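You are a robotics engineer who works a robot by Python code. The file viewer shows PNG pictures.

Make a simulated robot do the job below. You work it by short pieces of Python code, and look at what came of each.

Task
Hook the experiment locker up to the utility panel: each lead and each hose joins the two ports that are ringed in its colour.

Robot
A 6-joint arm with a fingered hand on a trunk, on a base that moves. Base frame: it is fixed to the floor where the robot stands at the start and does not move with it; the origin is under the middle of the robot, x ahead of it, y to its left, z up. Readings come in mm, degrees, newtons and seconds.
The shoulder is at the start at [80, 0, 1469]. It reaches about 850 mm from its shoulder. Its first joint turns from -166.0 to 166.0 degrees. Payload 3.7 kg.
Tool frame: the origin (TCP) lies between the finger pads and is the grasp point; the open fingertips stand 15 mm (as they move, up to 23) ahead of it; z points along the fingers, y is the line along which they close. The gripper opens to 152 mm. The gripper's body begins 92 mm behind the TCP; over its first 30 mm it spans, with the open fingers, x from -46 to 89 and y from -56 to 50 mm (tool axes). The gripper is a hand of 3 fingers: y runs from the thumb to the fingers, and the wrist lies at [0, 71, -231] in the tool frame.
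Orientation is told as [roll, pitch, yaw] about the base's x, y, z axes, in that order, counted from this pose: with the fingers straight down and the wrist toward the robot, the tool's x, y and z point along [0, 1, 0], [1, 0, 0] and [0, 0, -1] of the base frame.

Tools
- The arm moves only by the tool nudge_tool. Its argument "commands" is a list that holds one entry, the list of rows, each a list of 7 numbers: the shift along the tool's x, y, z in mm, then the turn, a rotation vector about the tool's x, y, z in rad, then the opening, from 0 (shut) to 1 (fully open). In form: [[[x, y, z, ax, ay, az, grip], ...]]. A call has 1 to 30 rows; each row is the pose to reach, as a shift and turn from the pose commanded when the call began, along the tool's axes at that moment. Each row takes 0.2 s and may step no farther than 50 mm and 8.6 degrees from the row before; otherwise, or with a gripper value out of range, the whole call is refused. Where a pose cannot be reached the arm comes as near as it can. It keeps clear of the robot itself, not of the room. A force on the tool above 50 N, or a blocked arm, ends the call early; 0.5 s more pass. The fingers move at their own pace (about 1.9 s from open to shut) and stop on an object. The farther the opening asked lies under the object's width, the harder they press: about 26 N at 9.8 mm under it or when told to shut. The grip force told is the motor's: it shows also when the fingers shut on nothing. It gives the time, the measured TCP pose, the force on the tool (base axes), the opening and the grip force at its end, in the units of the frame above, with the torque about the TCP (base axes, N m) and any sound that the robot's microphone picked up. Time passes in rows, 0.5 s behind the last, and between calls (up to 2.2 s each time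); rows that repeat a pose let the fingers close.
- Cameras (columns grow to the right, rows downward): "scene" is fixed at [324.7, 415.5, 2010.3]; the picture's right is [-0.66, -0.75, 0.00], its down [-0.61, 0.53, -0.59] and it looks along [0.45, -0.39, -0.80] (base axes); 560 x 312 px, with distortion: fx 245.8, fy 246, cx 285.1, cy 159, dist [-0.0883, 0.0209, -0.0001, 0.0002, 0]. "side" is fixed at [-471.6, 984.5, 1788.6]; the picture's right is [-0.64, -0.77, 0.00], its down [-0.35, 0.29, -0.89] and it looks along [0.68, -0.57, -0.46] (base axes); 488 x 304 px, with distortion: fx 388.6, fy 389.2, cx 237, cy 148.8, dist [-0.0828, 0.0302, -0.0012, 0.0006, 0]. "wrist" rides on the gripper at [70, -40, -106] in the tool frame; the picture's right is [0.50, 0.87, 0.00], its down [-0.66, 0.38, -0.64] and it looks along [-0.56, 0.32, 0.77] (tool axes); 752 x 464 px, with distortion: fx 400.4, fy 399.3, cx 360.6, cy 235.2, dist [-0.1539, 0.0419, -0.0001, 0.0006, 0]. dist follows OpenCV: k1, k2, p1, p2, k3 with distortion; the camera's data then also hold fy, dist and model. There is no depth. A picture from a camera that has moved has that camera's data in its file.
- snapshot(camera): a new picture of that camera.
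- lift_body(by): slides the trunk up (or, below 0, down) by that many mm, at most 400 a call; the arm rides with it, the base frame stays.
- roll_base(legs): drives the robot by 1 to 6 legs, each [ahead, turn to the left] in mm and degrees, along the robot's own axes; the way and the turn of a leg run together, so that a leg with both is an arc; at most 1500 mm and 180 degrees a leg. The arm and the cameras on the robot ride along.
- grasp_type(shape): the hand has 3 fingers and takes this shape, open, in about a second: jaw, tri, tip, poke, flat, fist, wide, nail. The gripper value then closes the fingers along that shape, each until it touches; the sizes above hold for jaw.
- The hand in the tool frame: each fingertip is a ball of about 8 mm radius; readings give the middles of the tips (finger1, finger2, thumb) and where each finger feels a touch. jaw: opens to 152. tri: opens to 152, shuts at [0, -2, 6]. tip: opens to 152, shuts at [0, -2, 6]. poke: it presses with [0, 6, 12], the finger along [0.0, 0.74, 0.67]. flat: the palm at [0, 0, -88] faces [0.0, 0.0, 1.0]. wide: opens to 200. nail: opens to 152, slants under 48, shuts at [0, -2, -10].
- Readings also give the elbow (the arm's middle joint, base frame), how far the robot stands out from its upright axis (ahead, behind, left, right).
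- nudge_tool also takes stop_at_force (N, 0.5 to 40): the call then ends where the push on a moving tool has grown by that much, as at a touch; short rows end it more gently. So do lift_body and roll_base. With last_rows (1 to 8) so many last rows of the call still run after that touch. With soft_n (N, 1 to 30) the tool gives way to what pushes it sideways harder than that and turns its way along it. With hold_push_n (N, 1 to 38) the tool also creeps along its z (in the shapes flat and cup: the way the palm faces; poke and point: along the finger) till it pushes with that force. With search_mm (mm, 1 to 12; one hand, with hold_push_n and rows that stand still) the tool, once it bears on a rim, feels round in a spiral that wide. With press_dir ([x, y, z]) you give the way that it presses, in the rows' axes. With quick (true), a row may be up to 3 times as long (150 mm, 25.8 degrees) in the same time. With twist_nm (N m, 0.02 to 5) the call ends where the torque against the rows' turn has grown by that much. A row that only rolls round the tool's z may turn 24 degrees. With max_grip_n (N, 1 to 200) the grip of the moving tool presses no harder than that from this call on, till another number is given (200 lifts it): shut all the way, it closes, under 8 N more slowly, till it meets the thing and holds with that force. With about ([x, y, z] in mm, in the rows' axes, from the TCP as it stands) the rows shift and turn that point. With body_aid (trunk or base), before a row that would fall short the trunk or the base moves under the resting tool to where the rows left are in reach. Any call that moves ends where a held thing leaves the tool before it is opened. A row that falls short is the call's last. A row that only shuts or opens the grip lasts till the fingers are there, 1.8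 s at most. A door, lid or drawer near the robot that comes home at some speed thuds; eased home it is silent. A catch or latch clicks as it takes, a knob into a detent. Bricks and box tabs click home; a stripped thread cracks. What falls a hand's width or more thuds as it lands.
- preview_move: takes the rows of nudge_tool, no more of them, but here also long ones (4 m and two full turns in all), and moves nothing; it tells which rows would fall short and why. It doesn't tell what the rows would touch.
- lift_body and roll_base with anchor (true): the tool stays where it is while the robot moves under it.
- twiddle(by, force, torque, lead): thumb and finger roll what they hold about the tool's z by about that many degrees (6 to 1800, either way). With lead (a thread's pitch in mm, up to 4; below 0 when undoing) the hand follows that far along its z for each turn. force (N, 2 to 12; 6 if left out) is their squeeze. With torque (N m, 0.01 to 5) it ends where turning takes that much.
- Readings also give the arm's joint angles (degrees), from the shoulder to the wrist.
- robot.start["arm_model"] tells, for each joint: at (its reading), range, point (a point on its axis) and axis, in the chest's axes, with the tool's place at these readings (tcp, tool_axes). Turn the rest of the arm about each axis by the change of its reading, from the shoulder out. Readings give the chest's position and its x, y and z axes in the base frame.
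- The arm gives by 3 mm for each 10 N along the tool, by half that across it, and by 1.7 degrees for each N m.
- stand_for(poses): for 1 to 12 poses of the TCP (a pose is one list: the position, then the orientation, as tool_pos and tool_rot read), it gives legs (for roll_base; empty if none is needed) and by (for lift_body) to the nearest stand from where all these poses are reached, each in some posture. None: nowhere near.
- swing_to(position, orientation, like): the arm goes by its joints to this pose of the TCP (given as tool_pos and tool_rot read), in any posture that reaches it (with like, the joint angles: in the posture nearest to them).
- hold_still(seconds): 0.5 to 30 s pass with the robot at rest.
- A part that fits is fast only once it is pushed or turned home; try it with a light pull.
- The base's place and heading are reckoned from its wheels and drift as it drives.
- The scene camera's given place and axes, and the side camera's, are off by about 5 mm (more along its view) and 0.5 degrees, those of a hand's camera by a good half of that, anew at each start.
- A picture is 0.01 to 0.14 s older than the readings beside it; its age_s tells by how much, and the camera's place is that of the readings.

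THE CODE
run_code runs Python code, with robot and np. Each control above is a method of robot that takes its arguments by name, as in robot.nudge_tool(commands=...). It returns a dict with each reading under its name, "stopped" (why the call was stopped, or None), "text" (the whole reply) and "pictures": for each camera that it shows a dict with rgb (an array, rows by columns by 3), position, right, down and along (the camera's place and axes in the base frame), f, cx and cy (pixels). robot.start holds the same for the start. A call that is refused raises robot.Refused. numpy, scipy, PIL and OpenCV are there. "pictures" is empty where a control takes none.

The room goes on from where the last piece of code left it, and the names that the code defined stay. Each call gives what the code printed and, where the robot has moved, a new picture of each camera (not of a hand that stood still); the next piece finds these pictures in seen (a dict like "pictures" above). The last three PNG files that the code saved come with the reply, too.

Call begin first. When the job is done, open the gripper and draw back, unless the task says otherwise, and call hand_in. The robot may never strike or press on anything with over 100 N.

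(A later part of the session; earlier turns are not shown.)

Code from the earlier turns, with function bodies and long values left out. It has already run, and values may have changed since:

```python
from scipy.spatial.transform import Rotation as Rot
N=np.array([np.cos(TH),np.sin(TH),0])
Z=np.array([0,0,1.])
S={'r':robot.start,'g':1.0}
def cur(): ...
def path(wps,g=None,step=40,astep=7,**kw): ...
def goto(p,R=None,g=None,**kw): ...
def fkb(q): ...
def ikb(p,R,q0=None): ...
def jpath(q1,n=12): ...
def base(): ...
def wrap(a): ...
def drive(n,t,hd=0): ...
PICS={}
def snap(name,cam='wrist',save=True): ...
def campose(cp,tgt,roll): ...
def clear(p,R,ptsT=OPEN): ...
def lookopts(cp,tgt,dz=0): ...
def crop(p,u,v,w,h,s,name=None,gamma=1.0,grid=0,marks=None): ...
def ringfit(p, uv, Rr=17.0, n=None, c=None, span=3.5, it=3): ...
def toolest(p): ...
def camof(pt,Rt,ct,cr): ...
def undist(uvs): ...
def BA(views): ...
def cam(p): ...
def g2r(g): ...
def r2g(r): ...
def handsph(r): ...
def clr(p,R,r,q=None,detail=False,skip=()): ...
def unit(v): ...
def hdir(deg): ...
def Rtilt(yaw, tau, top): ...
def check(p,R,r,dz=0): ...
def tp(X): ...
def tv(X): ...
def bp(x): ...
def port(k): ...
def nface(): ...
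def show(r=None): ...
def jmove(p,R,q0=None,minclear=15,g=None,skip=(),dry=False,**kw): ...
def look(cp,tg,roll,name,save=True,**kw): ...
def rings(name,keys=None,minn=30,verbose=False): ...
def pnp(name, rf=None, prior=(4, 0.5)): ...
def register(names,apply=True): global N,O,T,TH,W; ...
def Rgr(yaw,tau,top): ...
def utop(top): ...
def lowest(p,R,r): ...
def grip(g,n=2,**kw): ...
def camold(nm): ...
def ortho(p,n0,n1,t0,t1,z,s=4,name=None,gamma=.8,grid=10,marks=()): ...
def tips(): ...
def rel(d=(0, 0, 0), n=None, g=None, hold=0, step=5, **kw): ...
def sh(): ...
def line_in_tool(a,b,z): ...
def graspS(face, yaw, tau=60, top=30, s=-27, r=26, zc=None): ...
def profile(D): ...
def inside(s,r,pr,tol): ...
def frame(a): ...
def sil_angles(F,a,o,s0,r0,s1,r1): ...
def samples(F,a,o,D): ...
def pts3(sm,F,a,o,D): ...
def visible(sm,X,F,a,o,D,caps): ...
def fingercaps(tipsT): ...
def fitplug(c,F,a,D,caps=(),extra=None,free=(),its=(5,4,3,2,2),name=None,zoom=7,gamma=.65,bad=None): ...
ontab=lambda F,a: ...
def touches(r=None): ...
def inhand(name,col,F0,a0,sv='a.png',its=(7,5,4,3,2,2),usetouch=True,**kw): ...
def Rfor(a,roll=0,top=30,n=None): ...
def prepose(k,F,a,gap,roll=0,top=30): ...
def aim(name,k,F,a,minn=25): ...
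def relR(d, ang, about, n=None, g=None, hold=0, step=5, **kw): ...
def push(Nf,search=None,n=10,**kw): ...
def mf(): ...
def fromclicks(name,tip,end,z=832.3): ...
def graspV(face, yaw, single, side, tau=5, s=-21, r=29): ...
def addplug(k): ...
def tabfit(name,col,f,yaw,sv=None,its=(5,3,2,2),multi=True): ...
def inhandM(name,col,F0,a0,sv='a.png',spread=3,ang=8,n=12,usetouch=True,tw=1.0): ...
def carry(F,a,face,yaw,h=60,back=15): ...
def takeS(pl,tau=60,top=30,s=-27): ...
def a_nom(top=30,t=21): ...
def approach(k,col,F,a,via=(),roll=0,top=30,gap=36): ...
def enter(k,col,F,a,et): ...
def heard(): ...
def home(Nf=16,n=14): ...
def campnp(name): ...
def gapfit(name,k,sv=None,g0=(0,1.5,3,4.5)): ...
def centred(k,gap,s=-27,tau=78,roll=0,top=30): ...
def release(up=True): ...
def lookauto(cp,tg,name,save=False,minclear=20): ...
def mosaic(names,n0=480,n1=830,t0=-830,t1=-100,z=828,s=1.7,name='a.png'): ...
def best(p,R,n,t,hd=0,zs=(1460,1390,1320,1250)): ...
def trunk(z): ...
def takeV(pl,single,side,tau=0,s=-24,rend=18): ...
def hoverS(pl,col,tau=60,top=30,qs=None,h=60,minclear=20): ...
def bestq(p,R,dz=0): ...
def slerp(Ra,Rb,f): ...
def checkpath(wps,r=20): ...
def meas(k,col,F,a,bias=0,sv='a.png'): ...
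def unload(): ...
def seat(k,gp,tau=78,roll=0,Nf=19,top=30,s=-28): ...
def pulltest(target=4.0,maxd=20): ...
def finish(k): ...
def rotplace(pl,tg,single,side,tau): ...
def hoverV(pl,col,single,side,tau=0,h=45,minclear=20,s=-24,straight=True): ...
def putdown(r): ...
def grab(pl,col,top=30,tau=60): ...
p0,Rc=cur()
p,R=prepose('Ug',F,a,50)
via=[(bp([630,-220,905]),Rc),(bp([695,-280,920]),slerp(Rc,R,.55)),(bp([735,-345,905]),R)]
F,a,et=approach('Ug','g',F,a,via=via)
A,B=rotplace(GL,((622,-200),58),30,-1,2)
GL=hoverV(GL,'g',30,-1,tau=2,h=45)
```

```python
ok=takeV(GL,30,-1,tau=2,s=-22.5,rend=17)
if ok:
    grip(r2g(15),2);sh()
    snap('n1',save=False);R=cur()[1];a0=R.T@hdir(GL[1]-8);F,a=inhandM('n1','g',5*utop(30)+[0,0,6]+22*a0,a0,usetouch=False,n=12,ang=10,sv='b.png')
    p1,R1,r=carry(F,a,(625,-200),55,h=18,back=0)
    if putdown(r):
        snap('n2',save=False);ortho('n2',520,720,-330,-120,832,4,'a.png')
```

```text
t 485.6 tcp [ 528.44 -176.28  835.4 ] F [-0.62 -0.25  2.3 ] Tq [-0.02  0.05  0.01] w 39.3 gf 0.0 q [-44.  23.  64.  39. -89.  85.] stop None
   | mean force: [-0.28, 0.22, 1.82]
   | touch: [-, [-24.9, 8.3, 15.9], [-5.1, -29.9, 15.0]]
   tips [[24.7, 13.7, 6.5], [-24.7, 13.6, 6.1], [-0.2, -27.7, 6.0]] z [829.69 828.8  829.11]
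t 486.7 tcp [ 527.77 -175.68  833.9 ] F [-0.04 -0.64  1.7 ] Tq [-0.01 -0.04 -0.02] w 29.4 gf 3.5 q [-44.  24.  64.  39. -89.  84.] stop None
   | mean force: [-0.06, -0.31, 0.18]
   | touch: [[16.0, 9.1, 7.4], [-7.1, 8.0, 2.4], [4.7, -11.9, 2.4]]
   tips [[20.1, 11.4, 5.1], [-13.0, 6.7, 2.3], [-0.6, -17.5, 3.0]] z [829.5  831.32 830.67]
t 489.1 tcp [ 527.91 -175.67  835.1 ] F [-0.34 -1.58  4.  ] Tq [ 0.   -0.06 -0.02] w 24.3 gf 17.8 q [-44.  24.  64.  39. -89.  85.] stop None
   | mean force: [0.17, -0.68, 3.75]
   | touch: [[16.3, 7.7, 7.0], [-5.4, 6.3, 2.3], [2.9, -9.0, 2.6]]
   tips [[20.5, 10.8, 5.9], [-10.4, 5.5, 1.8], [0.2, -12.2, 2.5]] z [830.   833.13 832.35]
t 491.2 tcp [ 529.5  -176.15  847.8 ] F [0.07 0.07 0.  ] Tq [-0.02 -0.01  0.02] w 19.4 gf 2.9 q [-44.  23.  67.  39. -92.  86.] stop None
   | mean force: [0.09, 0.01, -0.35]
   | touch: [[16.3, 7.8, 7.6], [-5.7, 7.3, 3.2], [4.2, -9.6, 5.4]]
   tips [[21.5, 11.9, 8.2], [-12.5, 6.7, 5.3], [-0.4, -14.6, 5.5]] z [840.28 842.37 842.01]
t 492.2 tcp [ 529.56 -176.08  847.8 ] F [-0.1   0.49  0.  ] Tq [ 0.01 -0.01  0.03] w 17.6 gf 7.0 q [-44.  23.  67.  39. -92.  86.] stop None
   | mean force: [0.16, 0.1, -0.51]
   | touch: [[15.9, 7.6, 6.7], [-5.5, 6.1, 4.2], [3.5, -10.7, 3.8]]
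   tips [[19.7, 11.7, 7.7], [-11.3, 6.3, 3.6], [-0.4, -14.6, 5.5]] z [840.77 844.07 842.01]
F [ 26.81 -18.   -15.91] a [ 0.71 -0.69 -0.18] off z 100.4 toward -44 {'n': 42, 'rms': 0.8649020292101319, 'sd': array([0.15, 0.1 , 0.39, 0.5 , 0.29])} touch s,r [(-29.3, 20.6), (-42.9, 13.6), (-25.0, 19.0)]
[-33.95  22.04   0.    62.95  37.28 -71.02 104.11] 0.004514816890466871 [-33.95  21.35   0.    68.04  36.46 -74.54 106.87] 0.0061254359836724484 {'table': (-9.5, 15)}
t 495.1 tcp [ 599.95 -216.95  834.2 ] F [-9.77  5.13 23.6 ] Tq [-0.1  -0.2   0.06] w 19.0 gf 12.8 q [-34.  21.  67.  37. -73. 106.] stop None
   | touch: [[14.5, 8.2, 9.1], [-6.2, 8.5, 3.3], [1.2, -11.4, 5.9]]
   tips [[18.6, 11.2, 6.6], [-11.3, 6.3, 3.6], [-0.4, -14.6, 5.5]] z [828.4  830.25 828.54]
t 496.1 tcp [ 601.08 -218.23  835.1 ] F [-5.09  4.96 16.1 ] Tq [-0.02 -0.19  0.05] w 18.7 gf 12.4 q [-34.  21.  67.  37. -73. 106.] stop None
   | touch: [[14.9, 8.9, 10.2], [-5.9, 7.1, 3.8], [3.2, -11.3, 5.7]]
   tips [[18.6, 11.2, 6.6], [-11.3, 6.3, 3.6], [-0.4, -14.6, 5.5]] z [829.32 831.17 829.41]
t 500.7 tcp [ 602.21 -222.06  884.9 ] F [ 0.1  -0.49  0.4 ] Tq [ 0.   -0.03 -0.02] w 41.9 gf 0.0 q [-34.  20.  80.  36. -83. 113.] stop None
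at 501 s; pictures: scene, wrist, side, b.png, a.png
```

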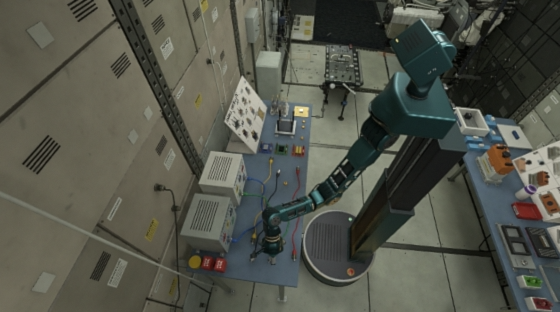

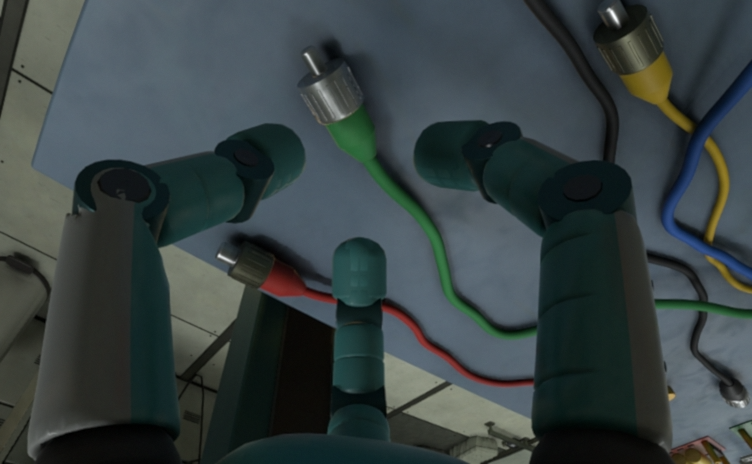

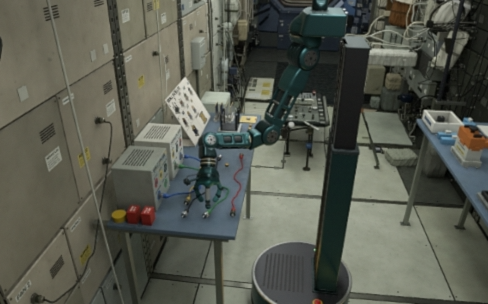

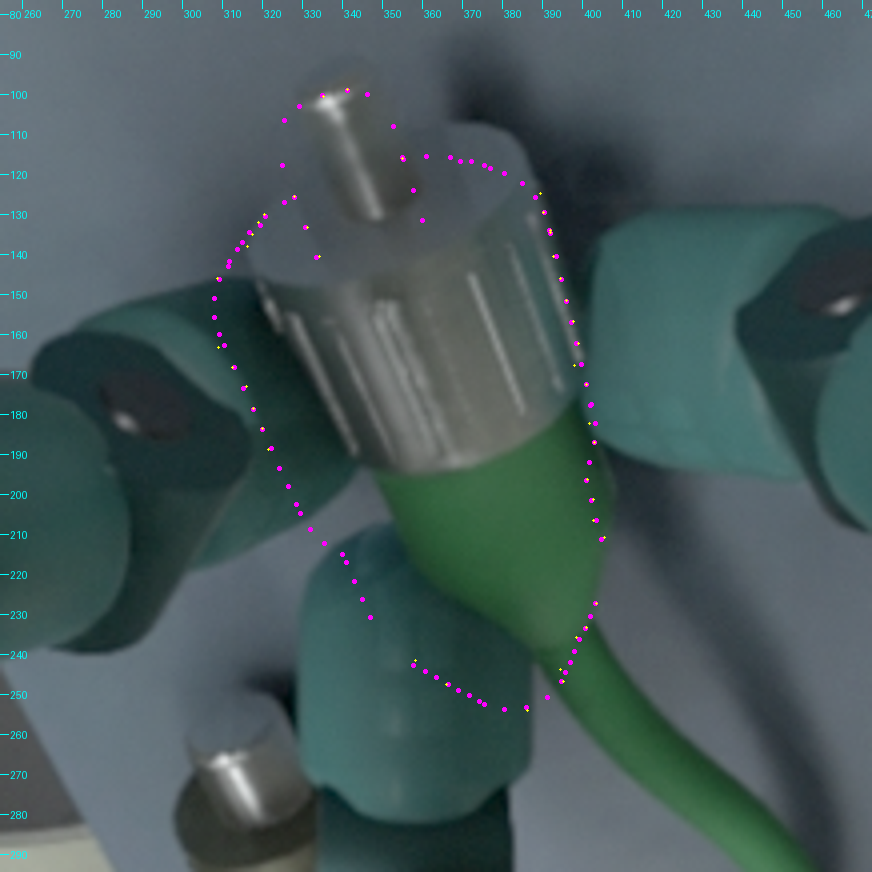

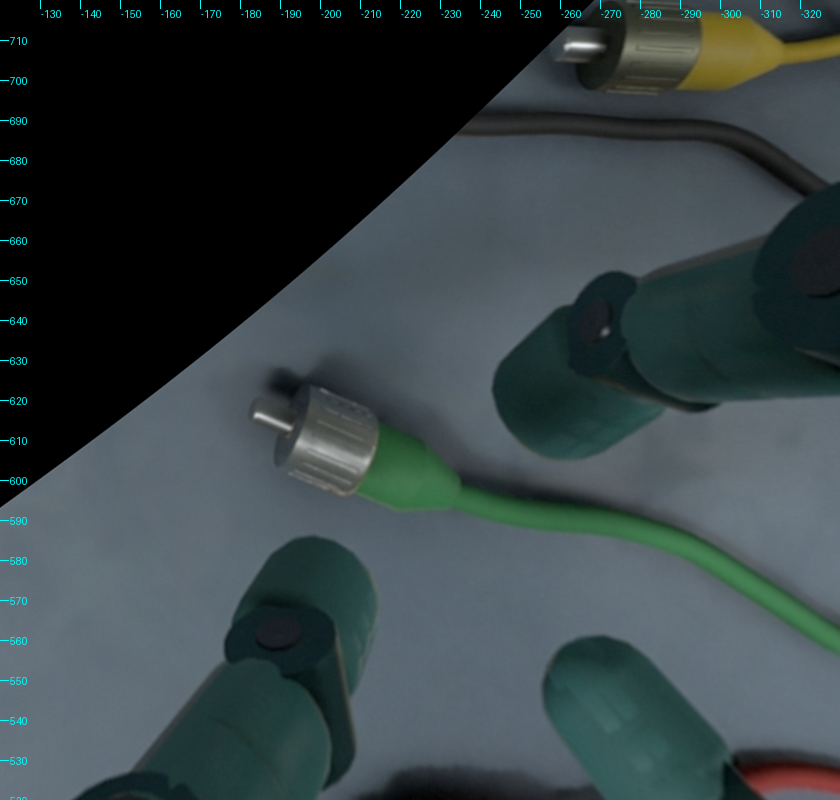

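```python
def carry(F,a,face,yaw,h=60,back=15):
    p0,Rc=cur();d=tv(Rc@a);y0=np.degrees(np.arctan2(d[1],d[0]))
    R1=Rot.from_euler('z',wrap(yaw-y0),degrees=True).as_matrix()@Rc;p1=bp([face[0],face[1],832.5])-R1@F;p1[2]=838.5
    wps=[(p0+h*.5*Z-back*N,Rc),((p0+p1)/2+h*Z,slerp(Rc,R1,.5)),(p1+max(8,h*.6)*Z,R1),(p1+8*Z,R1)]
    assert checkpath(wps)>3
    r=path(wps,step=10,astep=4);sh();return p1,R1,r
GL=tabfit('n2','g',(614,-193),68)
GL=hoverS(GL,'g',h=70,minclear=15)
def quality(top=30):
    t=np.array(S['r']['fingertips']);i=[30,150,270].index(top);o=[j for j in range(3) if j!=i];u=utop(top)
    q=dict(top=round(float(t[i]@u),1),pair=round(float(np.linalg.norm(t[o[0]]-t[o[1]])),1),drop=round(float((t[i]-(t[o[0]]+t[o[1]])/2)@u),1),nt=len(touches()));print(q);return q
p,R=graspS(*GL,r=27,s=-26)
goto(p+5*Z,R,step=4,stop_at_force=7)
rel((0,0,tp(p)[2]-3.5-tp(S['r']['tool_pos'])[2]),step=1.5,hold=2);sh()
f=mf()[2];rel((0,0,-2 if f<3 else -1),g=r2g(23),hold=2);sh()
f=mf()[2];rel((0,0,-1.5 if f<3 else 0),hold=2);sh()
grip(r2g(12),4,max_grip_n=6);sh();quality()
```

```text
g [ 614.05 -192.48  832.23] 67.1 pitch 1.2 85 0.99
grasp (28, [-19, 11, 68, 48, -87, -14]) {'table': (-0.4, 15)}
t 506.7 tcp [ 604.39 -215.28  916.6 ] F [ 0.27  0.3  -0.5 ] Tq [-0.01 -0.02  0.  ] w 39.2 gf 0.0 q [-19.   8.  86.  48. -98.  -2.] stop None
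t 508.1 tcp [ 603.34 -216.76  864.7 ] F [0.04 0.64 0.2 ] Tq [-0.02  0.01  0.  ] w 39.2 gf 0.1 q [-19.  10.  72.  48. -90. -12.] stop None
g [ 612.1  -194.56  832.67] 65.5 pitch -0.7 76 0.87
t 511.4 tcp [ 602.91 -216.78  843.3 ] F [-1.49 -0.01  5.4 ] Tq [0.   0.08 0.01] w 36.9 gf 0.1 q [-20.  10.  67.  49. -85. -14.] stop None
   | mean force: [-0.14, -1.12, 4.21]
   | touch: [-, [-31.0, 12.1, 11.0], [-5.1, -28.9, 15.3]]
   tips [[23.1, 14.3, 5.5], [-23.1, 12.7, 5.7], [0.1, -27.7, 6.1]] z [864.11 828.66 828.28]
t 512.9 tcp [ 602.01 -217.19  840.1 ] F [ 0.51 -0.18  1.1 ] Tq [-0.02  0.02  0.  ] w 31.8 gf 3.1 q [-20.  10.  66.  49. -84. -14.] stop None
   | mean force: [-0.3, -0.17, 1.04]
   | touch: [-, [-13.8, 3.5, 4.5], [-4.0, -19.2, 9.8]]
   tips [[19.9, 10.5, 4.9], [-17.4, 9.4, 5.4], [0.5, -22.2, 4.7]] z [857.1  828.44 828.49]
t 514.0 tcp [ 601.46 -217.36  839.9 ] F [-2.04 -0.32  4.9 ] Tq [0.03 0.03 0.06] w 27.6 gf 1.1 q [-20.  10.  66.  49. -84. -14.] stop None
   | mean force: [-0.42, -0.3, 4.96]
   | touch: [-, [-13.7, 3.8, 4.7], [-3.5, -20.4, 11.5]]
   tips [[18.5, 10.2, 5.0], [-16.6, 9.6, 4.6], [0.3, -21.1, 4.8]] z [855.74 829.3  828.59]
t 514.9 tcp [ 601.95 -217.4   840.3 ] F [-1.91 -1.24  3.7 ] Tq [-0.    0.07  0.04] w 26.8 gf 6.1 q [-20.  10.  66.  49. -84. -14.] stop None
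   | mean force: [-0.71, -0.85, 4.38]
   | touch: [-, [-12.7, 3.7, 3.8], [-2.4, -17.3, 9.4]]
   tips [[13.3, 7.8, 3.1], [-16.0, 9.6, 5.3], [-0.1, -19.4, 4.7]] z [852.13 829.78 829.5 ]
{'top': 15.4, 'pair': 33.1, 'drop': 24.8, 'nt': 2}
at 515 s; pictures: scene, wrist, side, a.png
```

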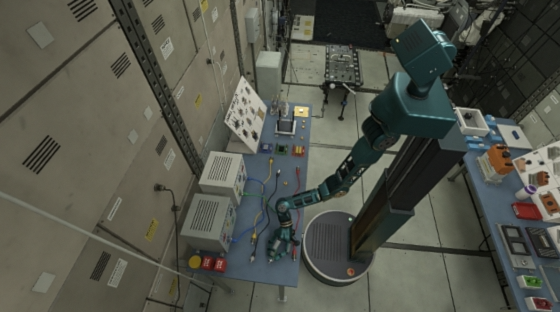

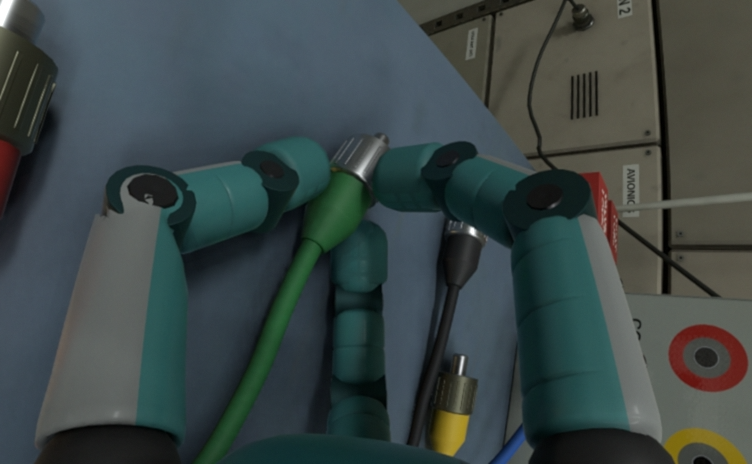

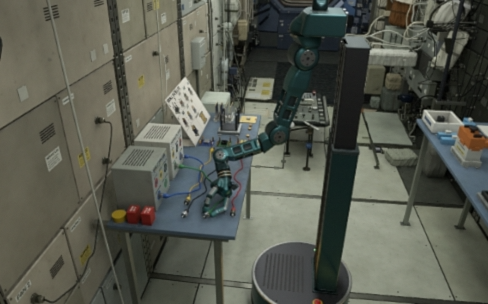

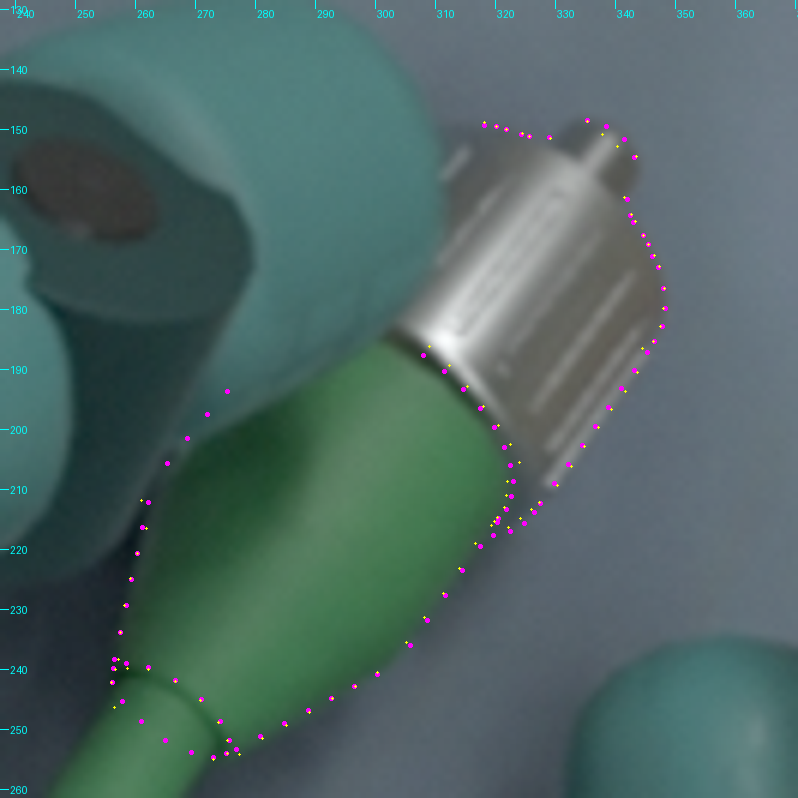

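```python
for mg in (9,12,16):
    grip(r2g(12),4,max_grip_n=mg);sh();quality()
r=rel((0,0,15),step=2.5,hold=3);sh();quality()
```

```text
t 515.8 tcp [ 602.31 -217.45  840.  ] F [-1.58  0.34  2.2 ] Tq [-0.01  0.03  0.01] w 26.1 gf 9.0 q [-20.  10.  66.  49. -84. -14.] stop None
   | mean force: [-1.26, -0.99, 2.91]
   | touch: [[6.2, 1.2, 7.9], [-12.5, 4.0, 5.6], [-1.9, -16.3, 7.3]]
   tips [[9.8, 5.3, 0.0], [-16.0, 9.6, 5.3], [-0.1, -19.4, 4.7]] z [849.64 829.49 829.19]
{'top': 11.1, 'pair': 33.1, 'drop': 20.6, 'nt': 3}
t 516.7 tcp [ 602.39 -217.52  840.  ] F [-0.88 -0.69  3.2 ] Tq [-0.01  0.02  0.04] w 25.1 gf 11.5 q [-20.  10.  66.  49. -84. -14.] stop None
   | mean force: [-0.63, -0.53, 2.82]
   | touch: [[6.8, -0.7, 8.8], [-12.4, 3.9, 5.8], [-2.1, -15.2, 5.8]]
   tips [[9.8, 5.3, 0.0], [-16.0, 9.6, 5.3], [-0.1, -19.4, 4.7]] z [849.65 829.52 829.16]
{'top': 11.1, 'pair': 33.1, 'drop': 20.6, 'nt': 3}
t 517.6 tcp [ 602.59 -217.44  840.1 ] F [-0.9 -0.4  2.3] Tq [ 0.05 -0.03  0.02] w 24.7 gf 15.5 q [-20.  10.  66.  49. -84. -14.] stop None
   | mean force: [-0.59, -0.82, 2.77]
   | touch: [[8.1, 0.3, 10.0], [-12.8, 3.9, 4.4], [-0.9, -14.0, 5.3]]
   tips [[9.8, 5.3, 0.0], [-14.7, 9.2, 5.0], [-0.2, -18.6, 5.1]] z [849.75 830.56 829.34]
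{'top': 11.1, 'pair': 31.4, 'drop': 19.9, 'nt': 3}
t 519.9 tcp [ 602.52 -214.82  854.3 ] F [ 0.  0. -1.] Tq [-0.01 -0.01  0.  ] w 24.2 gf 11.5 q [-20.   9.  71.  48. -86. -11.] stop None
   | mean force: [0.0, -0.08, -0.55]
   | touch: [[5.3, 0.6, 6.6], [-13.3, 4.1, 5.0], [-1.4, -13.4, 5.2]]
   tips [[9.8, 5.3, 0.0], [-14.7, 9.2, 5.0], [-0.2, -20.4, 5.8]] z [863.95 844.77 842.4 ]
{'top': 11.1, 'pair': 33.0, 'drop': 20.4, 'nt': 3}
at 520 s; pictures: scene, wrist, side
```

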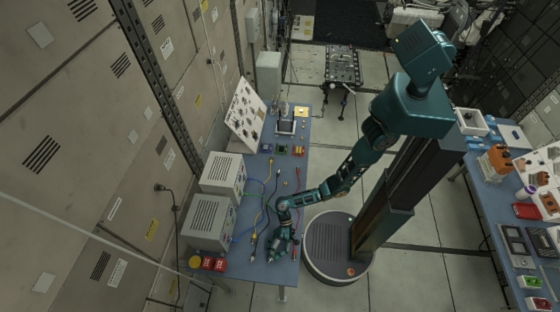

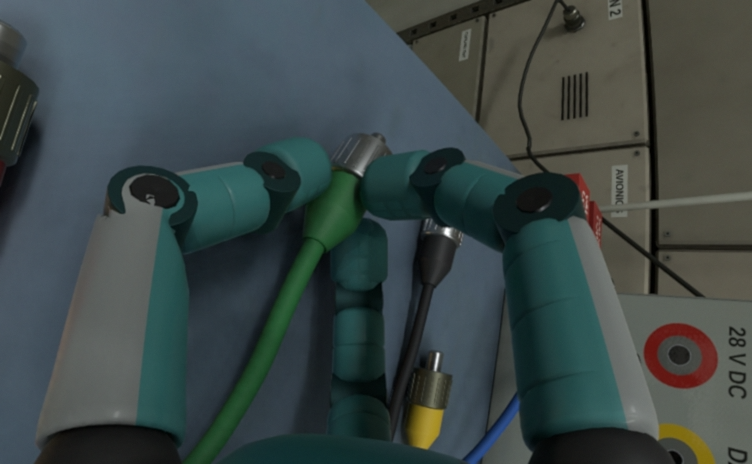

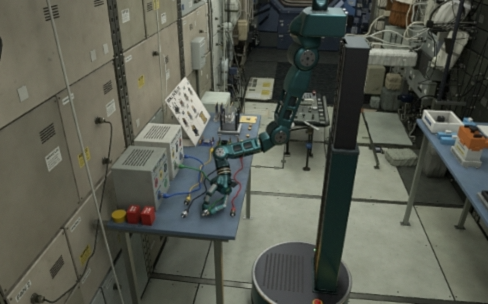

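```python
for mg in (19,23):
    grip(r2g(12),4,max_grip_n=mg);show();quality()
r=rel((0,0,25),step=6,hold=3);sh();q=quality()
snap('k4',save=False);a0=a_nom(30,23);F,a=inhandM('k4','g',-7.5*utop(30)+[0,0,4.8]+25*a0,a0,n=6,ang=4,sv='b.png')
```

```text
t 521.2 tcp [ 602.59 -214.75  854.3 ] F [-0.24  0.48 -0.3 ] Tq [ 0.04 -0.02  0.  ] w 25.0 gf 13.5 q [-20.   9.  71.  48. -86. -11.] stop None
   | mean force: [-0.23, -0.18, -0.46]
   | touch: [[5.6, 1.1, 7.7], [-12.7, 4.7, 4.6], [-0.8, -13.8, 5.1]]
{'top': 9.4, 'pair': 31.7, 'drop': 18.3, 'nt': 3}
t 522.5 tcp [ 602.59 -214.75  854.2 ] F [-0.43  0.12 -1.  ] Tq [0.04 0.   0.02] w 25.1 gf 16.4 q [-20.   9.  71.  48. -86. -11.] stop None
   | mean force: [-0.05, 0.11, -0.45]
   | touch: [[5.9, 0.1, 7.3], [-13.4, 3.6, 3.2], [-1.3, -14.5, 4.9]]
{'top': 9.4, 'pair': 31.7, 'drop': 18.3, 'nt': 3}
t 524.6 tcp [ 603.39 -216.54  879.3 ] F [-0.16  0.27 -0.7 ] Tq [ 0.05 -0.    0.  ] w 24.8 gf 16.7 q [-20.   8.  78.  48. -90.  -7.] stop None
   | mean force: [-0.14, 0.17, -0.54]
   | touch: [[5.2, -0.3, 8.5], [-13.1, 3.6, 4.5], [-1.0, -14.0, 5.5]]
   tips [[7.9, 5.2, 1.5], [-14.7, 9.2, 5.0], [-0.1, -18.9, 4.4]] z [886.73 869.77 868.83]
{'top': 9.4, 'pair': 31.7, 'drop': 18.3, 'nt': 3}
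F [ 4.82  0.33 27.51] a [0.39 0.2  0.9 ] off z 26.2 toward 27 {'n': 51, 'rms': 0.8431127269513188, 'sd': array([0.15, 0.13, 0.36, 0.35, 0.2 ])} touch s,r [(-17.0, 8.5), (-27.0, 11.4), (-24.9, 10.1)]
at 525 s; pictures: scene, wrist, side, b.png
```

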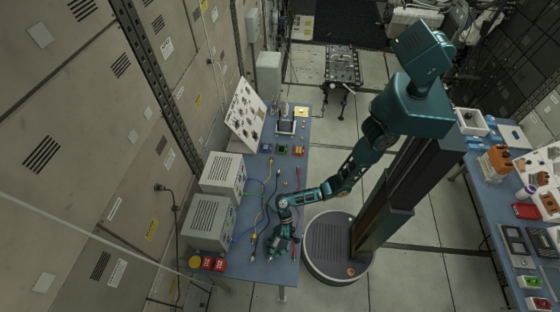

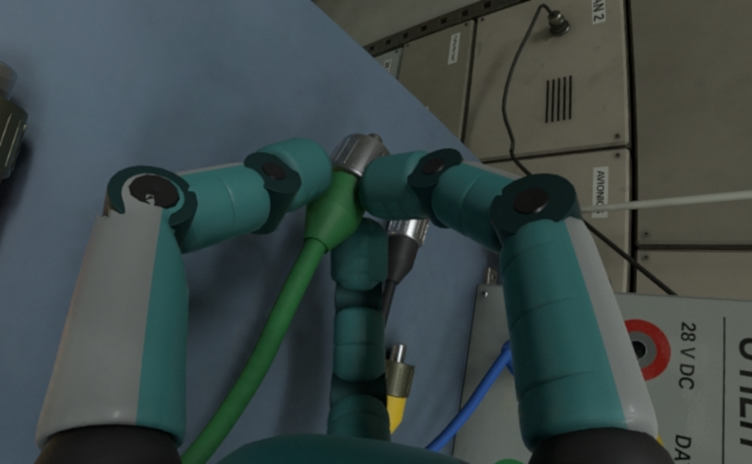

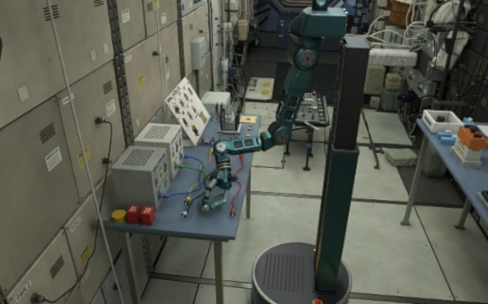

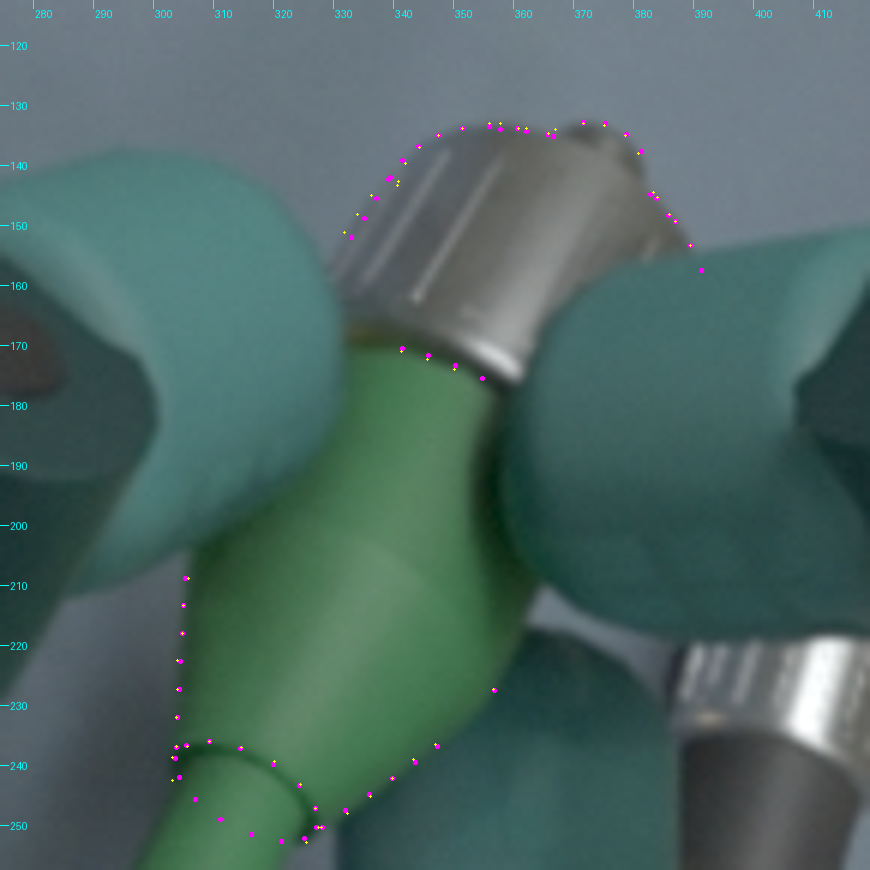

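```python
p0,Rc=cur();p,R=prepose('Ug',F,a,50)
via=[(bp([630,-222,900]),Rc),(bp([695,-280,915]),slerp(Rc,R,.55)),(bp([735,-345,903]),R)]
assert checkpath(via+[(p,R)])>15
res=approach('Ug','g',F,a,via=via);quality()
if res:F,a,et=res
```

```text
path clear 35.2 (array([ 742.21, -351.93,  880.97]), {'table': (35.2, 24)}) margin 20 max step 7 end [-21.   3.  83.  28. -41.  48.]
at port [-18.62  11.49   0.    71.6   32.28 -40.04  41.8 ] 0.0 {'table': (35.2, 24), 'util': (3.6, 8)}
t 530.2 tcp [ 756.45 -350.22  880.9 ] F [ 0.04  0.5  -0.5 ] Tq [ 0.04 -0.03  0.02] w 24.4 gf 16.1 q [-20.   5.  79.  30. -40.  45.] stop None
   | touch: [[5.7, 1.6, 7.6], [-13.0, 4.0, 5.2], [-1.6, -15.2, 5.0]]
   tips [[7.8, 5.3, 2.8], [-14.7, 9.2, 5.0], [-0.1, -18.9, 4.4]] z [888.12 871.54 870.25]
F [ 4.67 -0.05 27.01] a [0.36 0.2  0.91] off z 24.4 toward 30 {'n': 52, 'rms': 0.7867193593276399, 'sd': array([0.15, 0.13, 0.35, 0.35, 0.18])} touch s,r [(-17.0, 9.6), (-25.4, 12.6), (-25.4, 10.4)]
rings ['Ly', 'Ug', 'Uk'] corr [ 0.26 -0.75  0.02  0.02  0.1  -0.04] 
 face->port [36.91 -1.15  0.44]  tip->port [26.92 -1.06  0.75]  turn needed [ 0.01 -1.77  0.76]
F [ 4.76 -0.03 27.26] a [0.37 0.2  0.91] off z 25.0 toward 28 {'n': 50, 'rms': 0.8214215185748734, 'sd': array([0.16, 0.11, 0.38, 0.39, 0.18])} touch s,r [(-18.1, 9.0), (-25.9, 12.9), (-25.2, 10.6)]
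rings ['Ug', 'Uk'] corr [-0.27 -0.41  0.88  0.08  0.09  0.1 ] 
 face->port [16.79 -0.55 -0.9 ]  tip->port [ 6.79 -0.72 -1.03]  turn needed [-0.    0.74 -0.74]
{'top': 9.4, 'pair': 31.7, 'drop': 18.2, 'nt': 3}
at 532 s; pictures: scene, wrist, side, a.png
```

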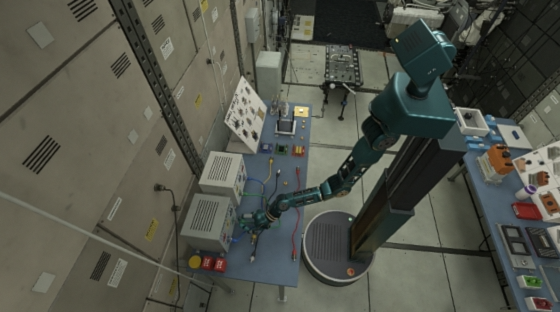

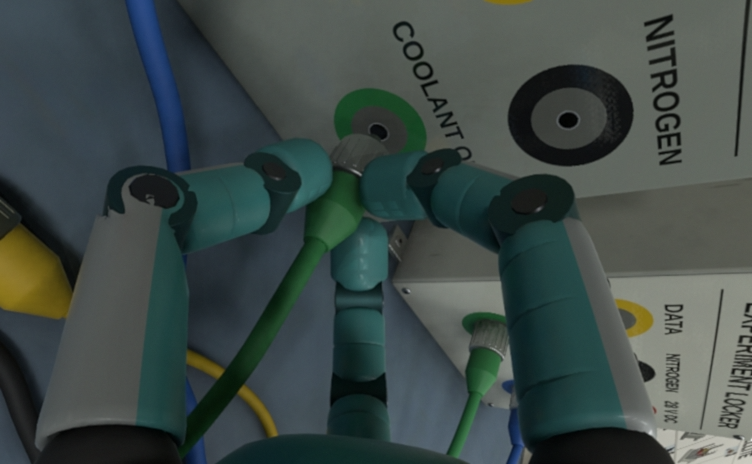

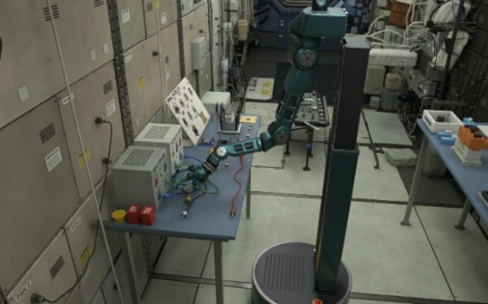

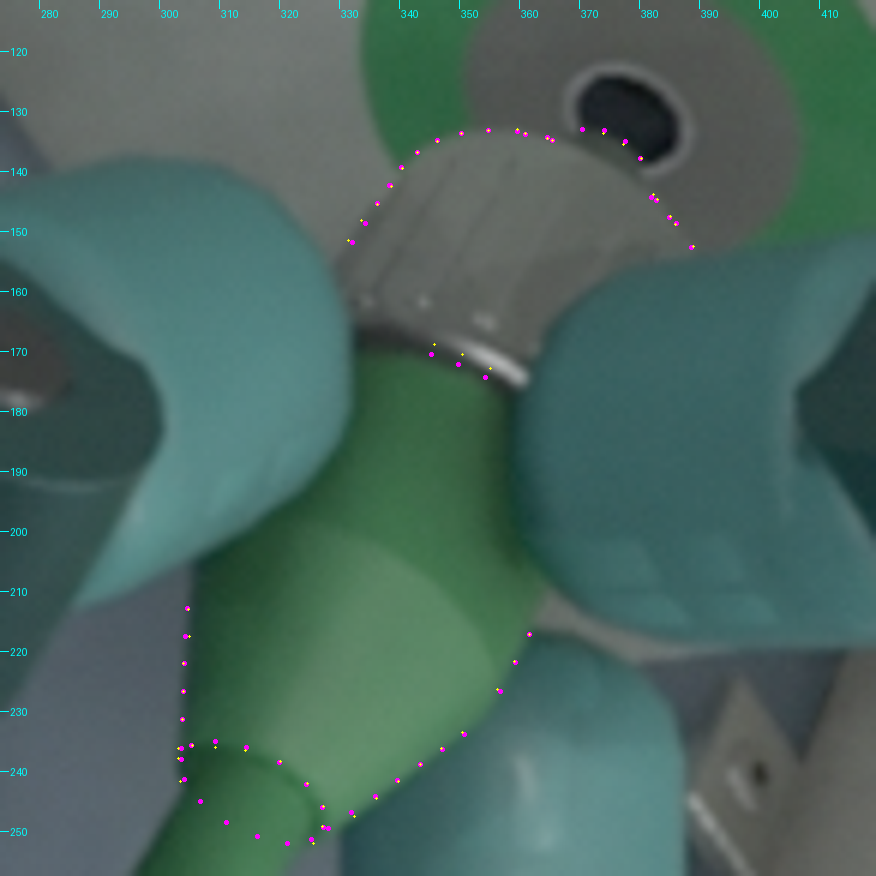

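```python
def feel(k,col,F,a,et,bias=0.7):
    rel((max(et[0]-3.5,0),et[1]*.8,et[2]*.8+0.3),step=1.5,hold=1)
    F,a,et=meas(k,col,F,a,bias,None)
    for i in range(2):
        if np.hypot(et[1],et[2])<0.55:break
        rel((0.4,et[1]*.9,et[2]*.9),hold=1);F,a,et=meas(k,col,F,a,bias,None)
    rel((et[0]+5,0,0),step=0.6,hold=2,stop_at_force=5);show()
    F,a,et=meas(k,col,F,a,bias);quality();return F,a,et
F,a,et=feel('Ug','g',F,a,et)
if et[0]<-0.9:
    push(11,n=12);show();F,a,et=meas('Ug','g',F,a,0.7);quality()
```

```text
F [ 4.82 -0.12 27.06] a [0.37 0.2  0.91] off z 24.7 toward 29 {'n': 53, 'rms': 0.8052920333727007, 'sd': array([0.15, 0.11, 0.36, 0.34, 0.17])} touch s,r [(-17.5, 8.3), (-25.8, 12.3), (-24.7, 10.0)]
rings ['Ug', 'Uk'] corr [-0.33 -0.78  0.69  0.02  0.01  0.14] 
 face->port [12.3   0.35 -0.19]  tip->port [ 2.3   0.2  -0.29]  turn needed [-0.    0.58 -0.61]
t 536.6 tcp [ 784.59 -350.72  882.5 ] F [-2.11  1.09 -0.3 ] Tq [0.03 0.02 0.01] w 24.8 gf 23.6 q [-18.  10.  72.  36. -38.  37.] stop stopped in row 14: the force on the tool changed by as much as was asked; the commanded pose now lies on the row's line, as far along as the tool got
   | touch: [[6.0, -0.2, 7.5], [-12.4, 3.9, 5.5], [-0.8, -15.0, 4.3]]
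   | stopped in row 14: the force on the tool changed by as much as was asked; the commanded pose now lies on the row's line, as far along as the tool got
F [ 3.75 -0.55 26.75] a [0.33 0.2  0.92] off z 22.5 toward 31 {'n': 48, 'rms': 0.8117624573312769, 'sd': array([0.16, 0.11, 0.37, 0.36, 0.17])} touch s,r [(-17.0, 9.4), (-24.1, 12.3), (-25.1, 10.3)]
rings ['Uk'] corr [-0.2  -0.89 -0.36  0.    0.02 -0.02] 
 face->port [ 8.14 -0.07 -0.79]  tip->port [-1.86 -0.05 -0.5 ]  turn needed [ 0.01 -1.64  0.34]
{'top': 9.5, 'pair': 30.8, 'drop': 18.7, 'nt': 3}
t 539.5 tcp [ 789.25 -351.67  881.7 ] F [-10.44   0.49   1.1 ] Tq [-0.02  0.03  0.02] w 26.0 gf 23.1 q [-18.  11.  70.  36. -38.  36.] stop None
   | mean force: [-7.03, -5.43, 0.99]
   | touch: [[6.2, 0.1, 8.2], [-13.1, 3.7, 4.9], [-2.2, -15.4, 3.4]]
F [ 3.48 -0.42 26.94] a [0.35 0.19 0.92] off z 23.6 toward 28 {'n': 41, 'rms': 0.5700376324362694, 'sd': array([0.19, 0.12, 0.41, 0.48, 0.22])} touch s,r [(-16.1, 10.0), (-25.3, 11.8), (-26.4, 10.6)]
rings ['Uk'] corr [-0.47 -0.12  0.9  -0.02 -0.04 -0.04] 
 face->port [ 4.48  0.26 -0.4 ]  tip->port [-5.52  0.09 -0.26]  turn needed [ 0.  -0.8 -0.7]
{'top': 9.5, 'pair': 30.8, 'drop': 18.7, 'nt': 3}
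at 540 s; pictures: scene, wrist, side, a.png
```

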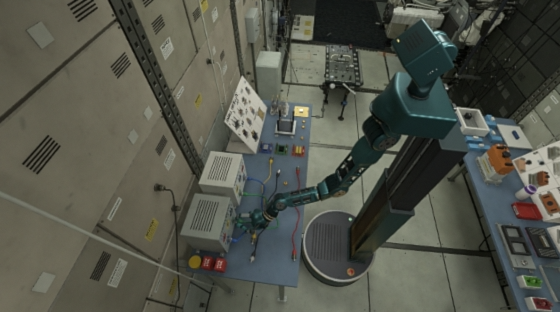

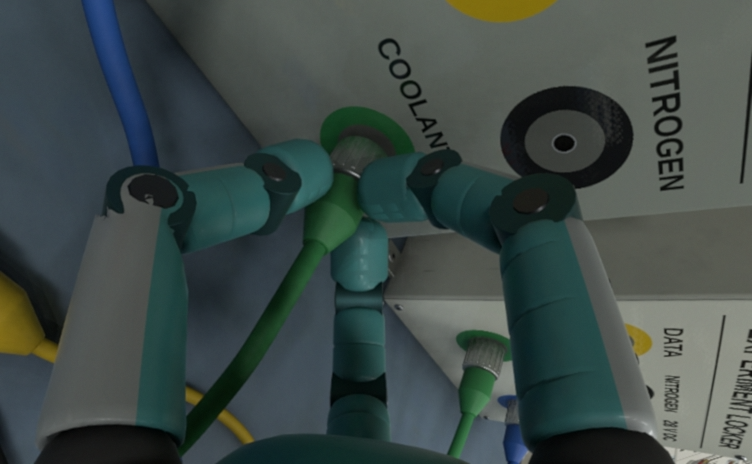

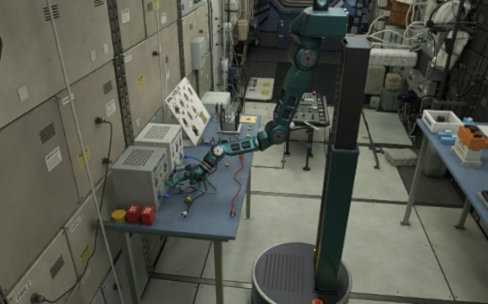

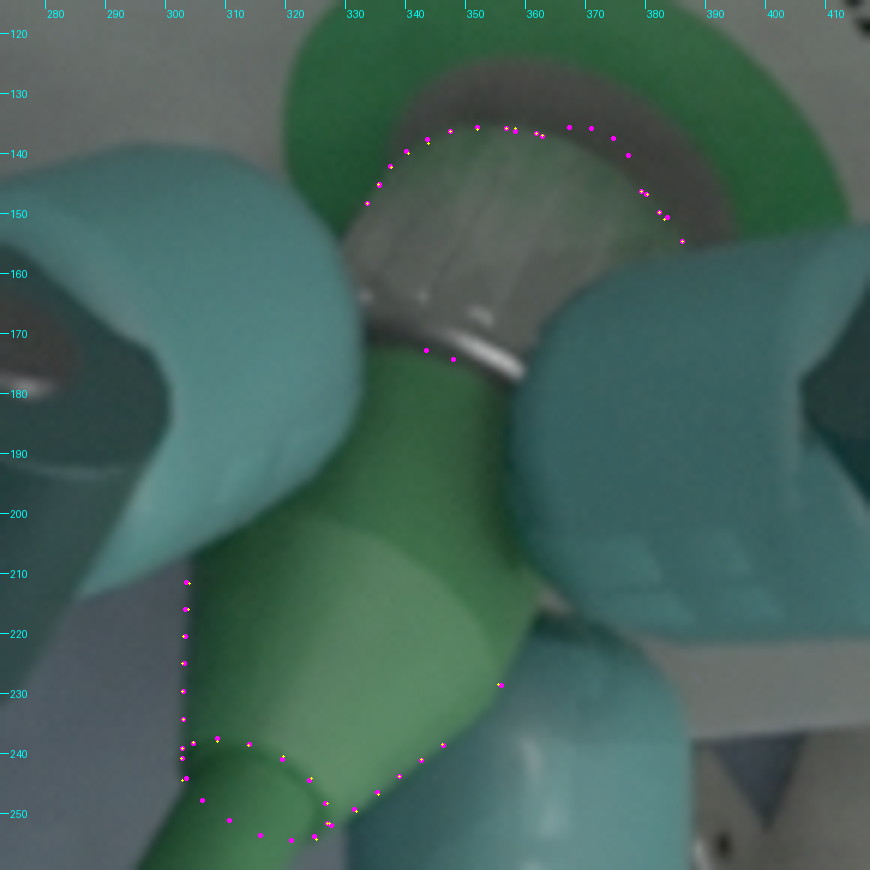

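```python
push(17,n=14);sh();h=heard();quality()
snap('i4',save=False);crop(PICS['i4'],350,190,130,150,6,'b.png',0.6,10)
if h: finish('Ug')
```

```text
t 542.6 tcp [ 795.36 -352.04  882.  ] F [-13.85   2.07   1.9 ] Tq [-0.02  0.06  0.06] w 26.6 gf 22.6 q [-18.  12.  68.  37. -38.  35.] stop None
   | mean force: [-11.34, -9.25, 1.76]
   | touch: [[5.1, 0.5, 8.4], [-13.1, 3.4, 4.1], [-1.8, -14.6, 3.1]]
   | heard: snap
   tips [[7.7, 4.8, -0.5], [-14.1, 7.8, 4.0], [-0.1, -18.9, 4.4]] z [890.45 872.87 871.39]
{'top': 9.1, 'pair': 30.2, 'drop': 18.0, 'nt': 3}
[(3.0, -11.4, 795.3), (6.0, -6.5, 794.8), (9.0, -3.0, 794.9), (11.7, 1.7, 794.4), (12.8, 3.7, 794.2), (13.4, 4.3, 794.2)]
holds True
t 552.4 tcp [ 793.82 -353.61  882.9 ] F [-0.52  0.47  0.  ] Tq [-0.02 -0.04  0.01] w 46.8 gf 0.1 q [-18.  11.  70.  36. -38.  36.] stop None
   | mean force: [-0.25, 0.79, 0.73]
t 555.0 tcp [ 765.23 -352.85  904.4 ] F [-0.31  0.41  0.  ] Tq [-0.03  0.01 -0.01] w 46.8 gf 0.0 q [-19.   5.  83.  31. -43.  44.] stop None
Ug gap etc [-0.48 -0.15 -0.35] axis [1.   0.01 0.02] 80 1.05
t 558.1 tcp [ 724.83 -352.11  959.6 ] F [-0.34 -0.23 -0.2 ] Tq [ 0.01 -0.01  0.02] w 46.8 gf 0.1 q [-22.  -2. 103.  23. -54.  54.] stop None
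at 558 s; pictures: scene, wrist, side, b.png, a.png
```

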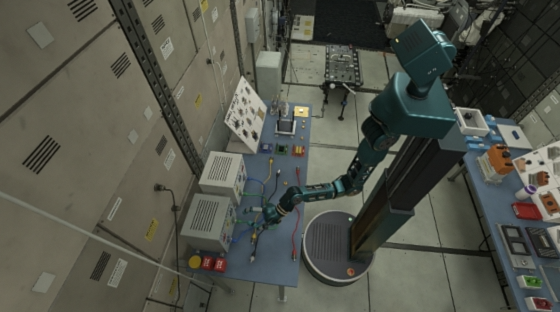

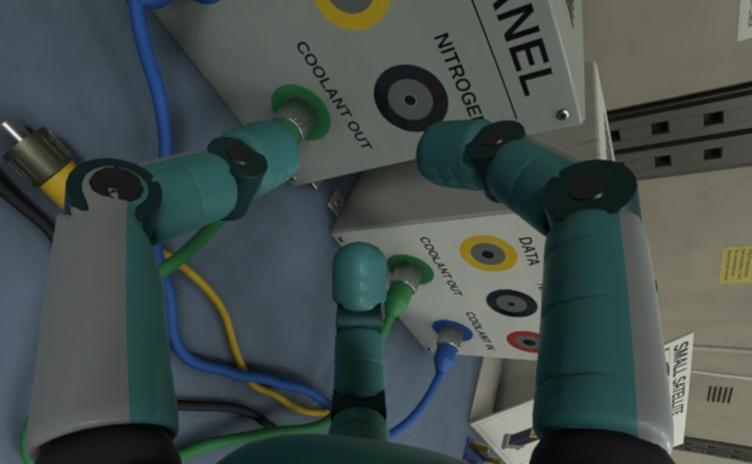

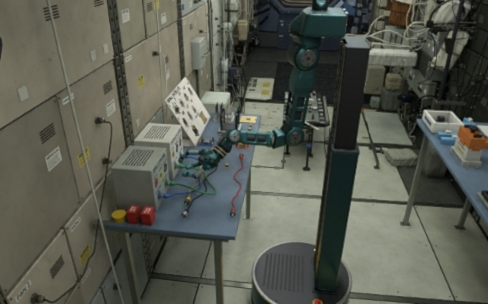

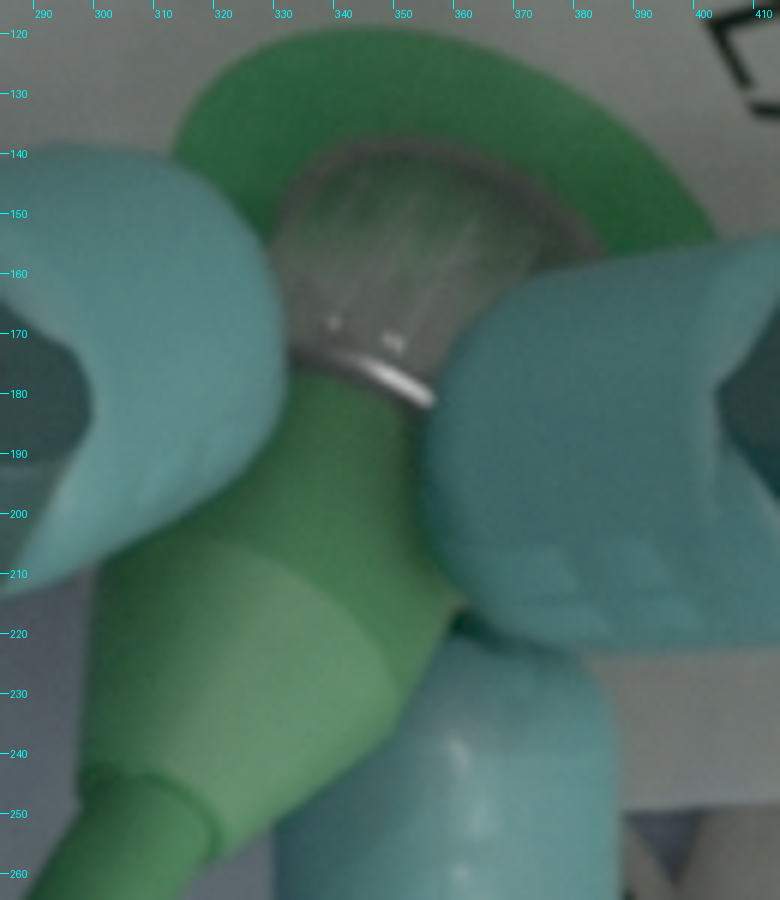

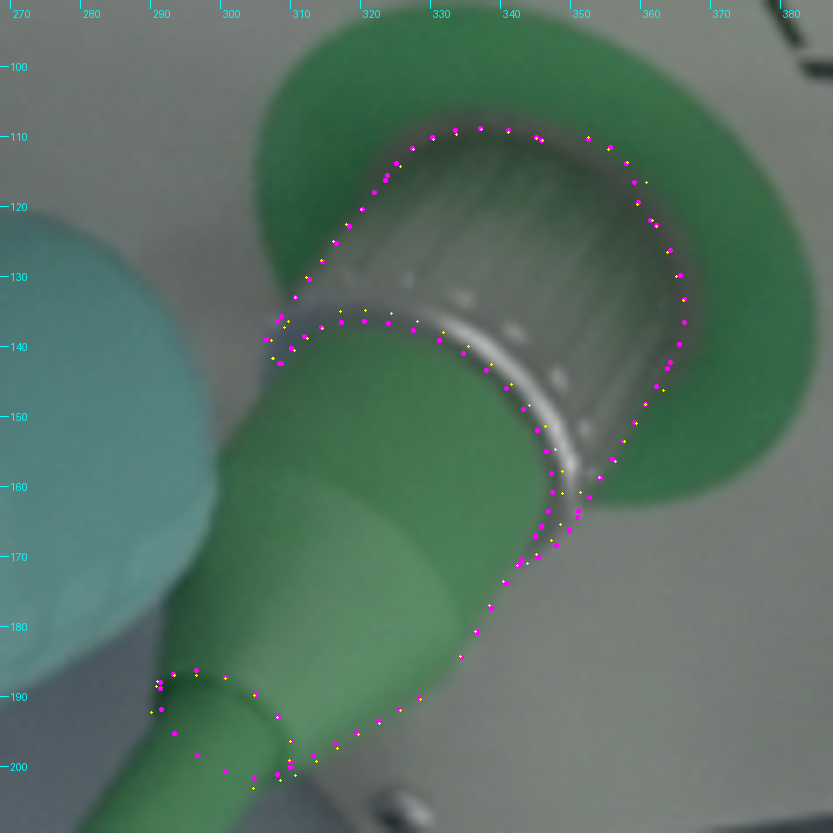

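```python
def overview(name='a.png'):
    p,R=cur();goto(bp([min(tp(p)[0],660),tp(p)[1],max(tp(p)[2],1000)]),R,step=25);grip(1.0,2)
    lookauto((590,-250,1120),(630,-250,828),'o1')
    lookauto((600,-440,1120),(640,-440,828),'o2')
    lookauto((590,-640,1110),(620,-640,828),'o3')
    mosaic(['o1','o2','o3'],n0=460,name=name)
overview()
```

```text
t 564.4 tcp [ 614.77 -250.62  986.7 ] F [-0.42 -0.16  0.1 ] Tq [-0.01  0.01 -0.04] w 152.3 gf 0.0 q [-31.  -8. 117.  43. -51.  92.] stop None
t 566.4 tcp [ 625.   -438.57  988.4 ] F [-0.24  0.48 -0.1 ] Tq [-0.01  0.02 -0.01] w 152.3 gf 0.0 q [  6. -17. 125.  61. -66.  75.] stop None
t 568.6 tcp [ 610.81 -643.17  977.  ] F [-0.04  0.71  0.2 ] Tq [-0.03 -0.02  0.  ] w 152.3 gf 0.0 q [ 42. -15. 121.  66. -70.  74.] stop None
at 569 s; pictures: scene, wrist, side, a.png
```

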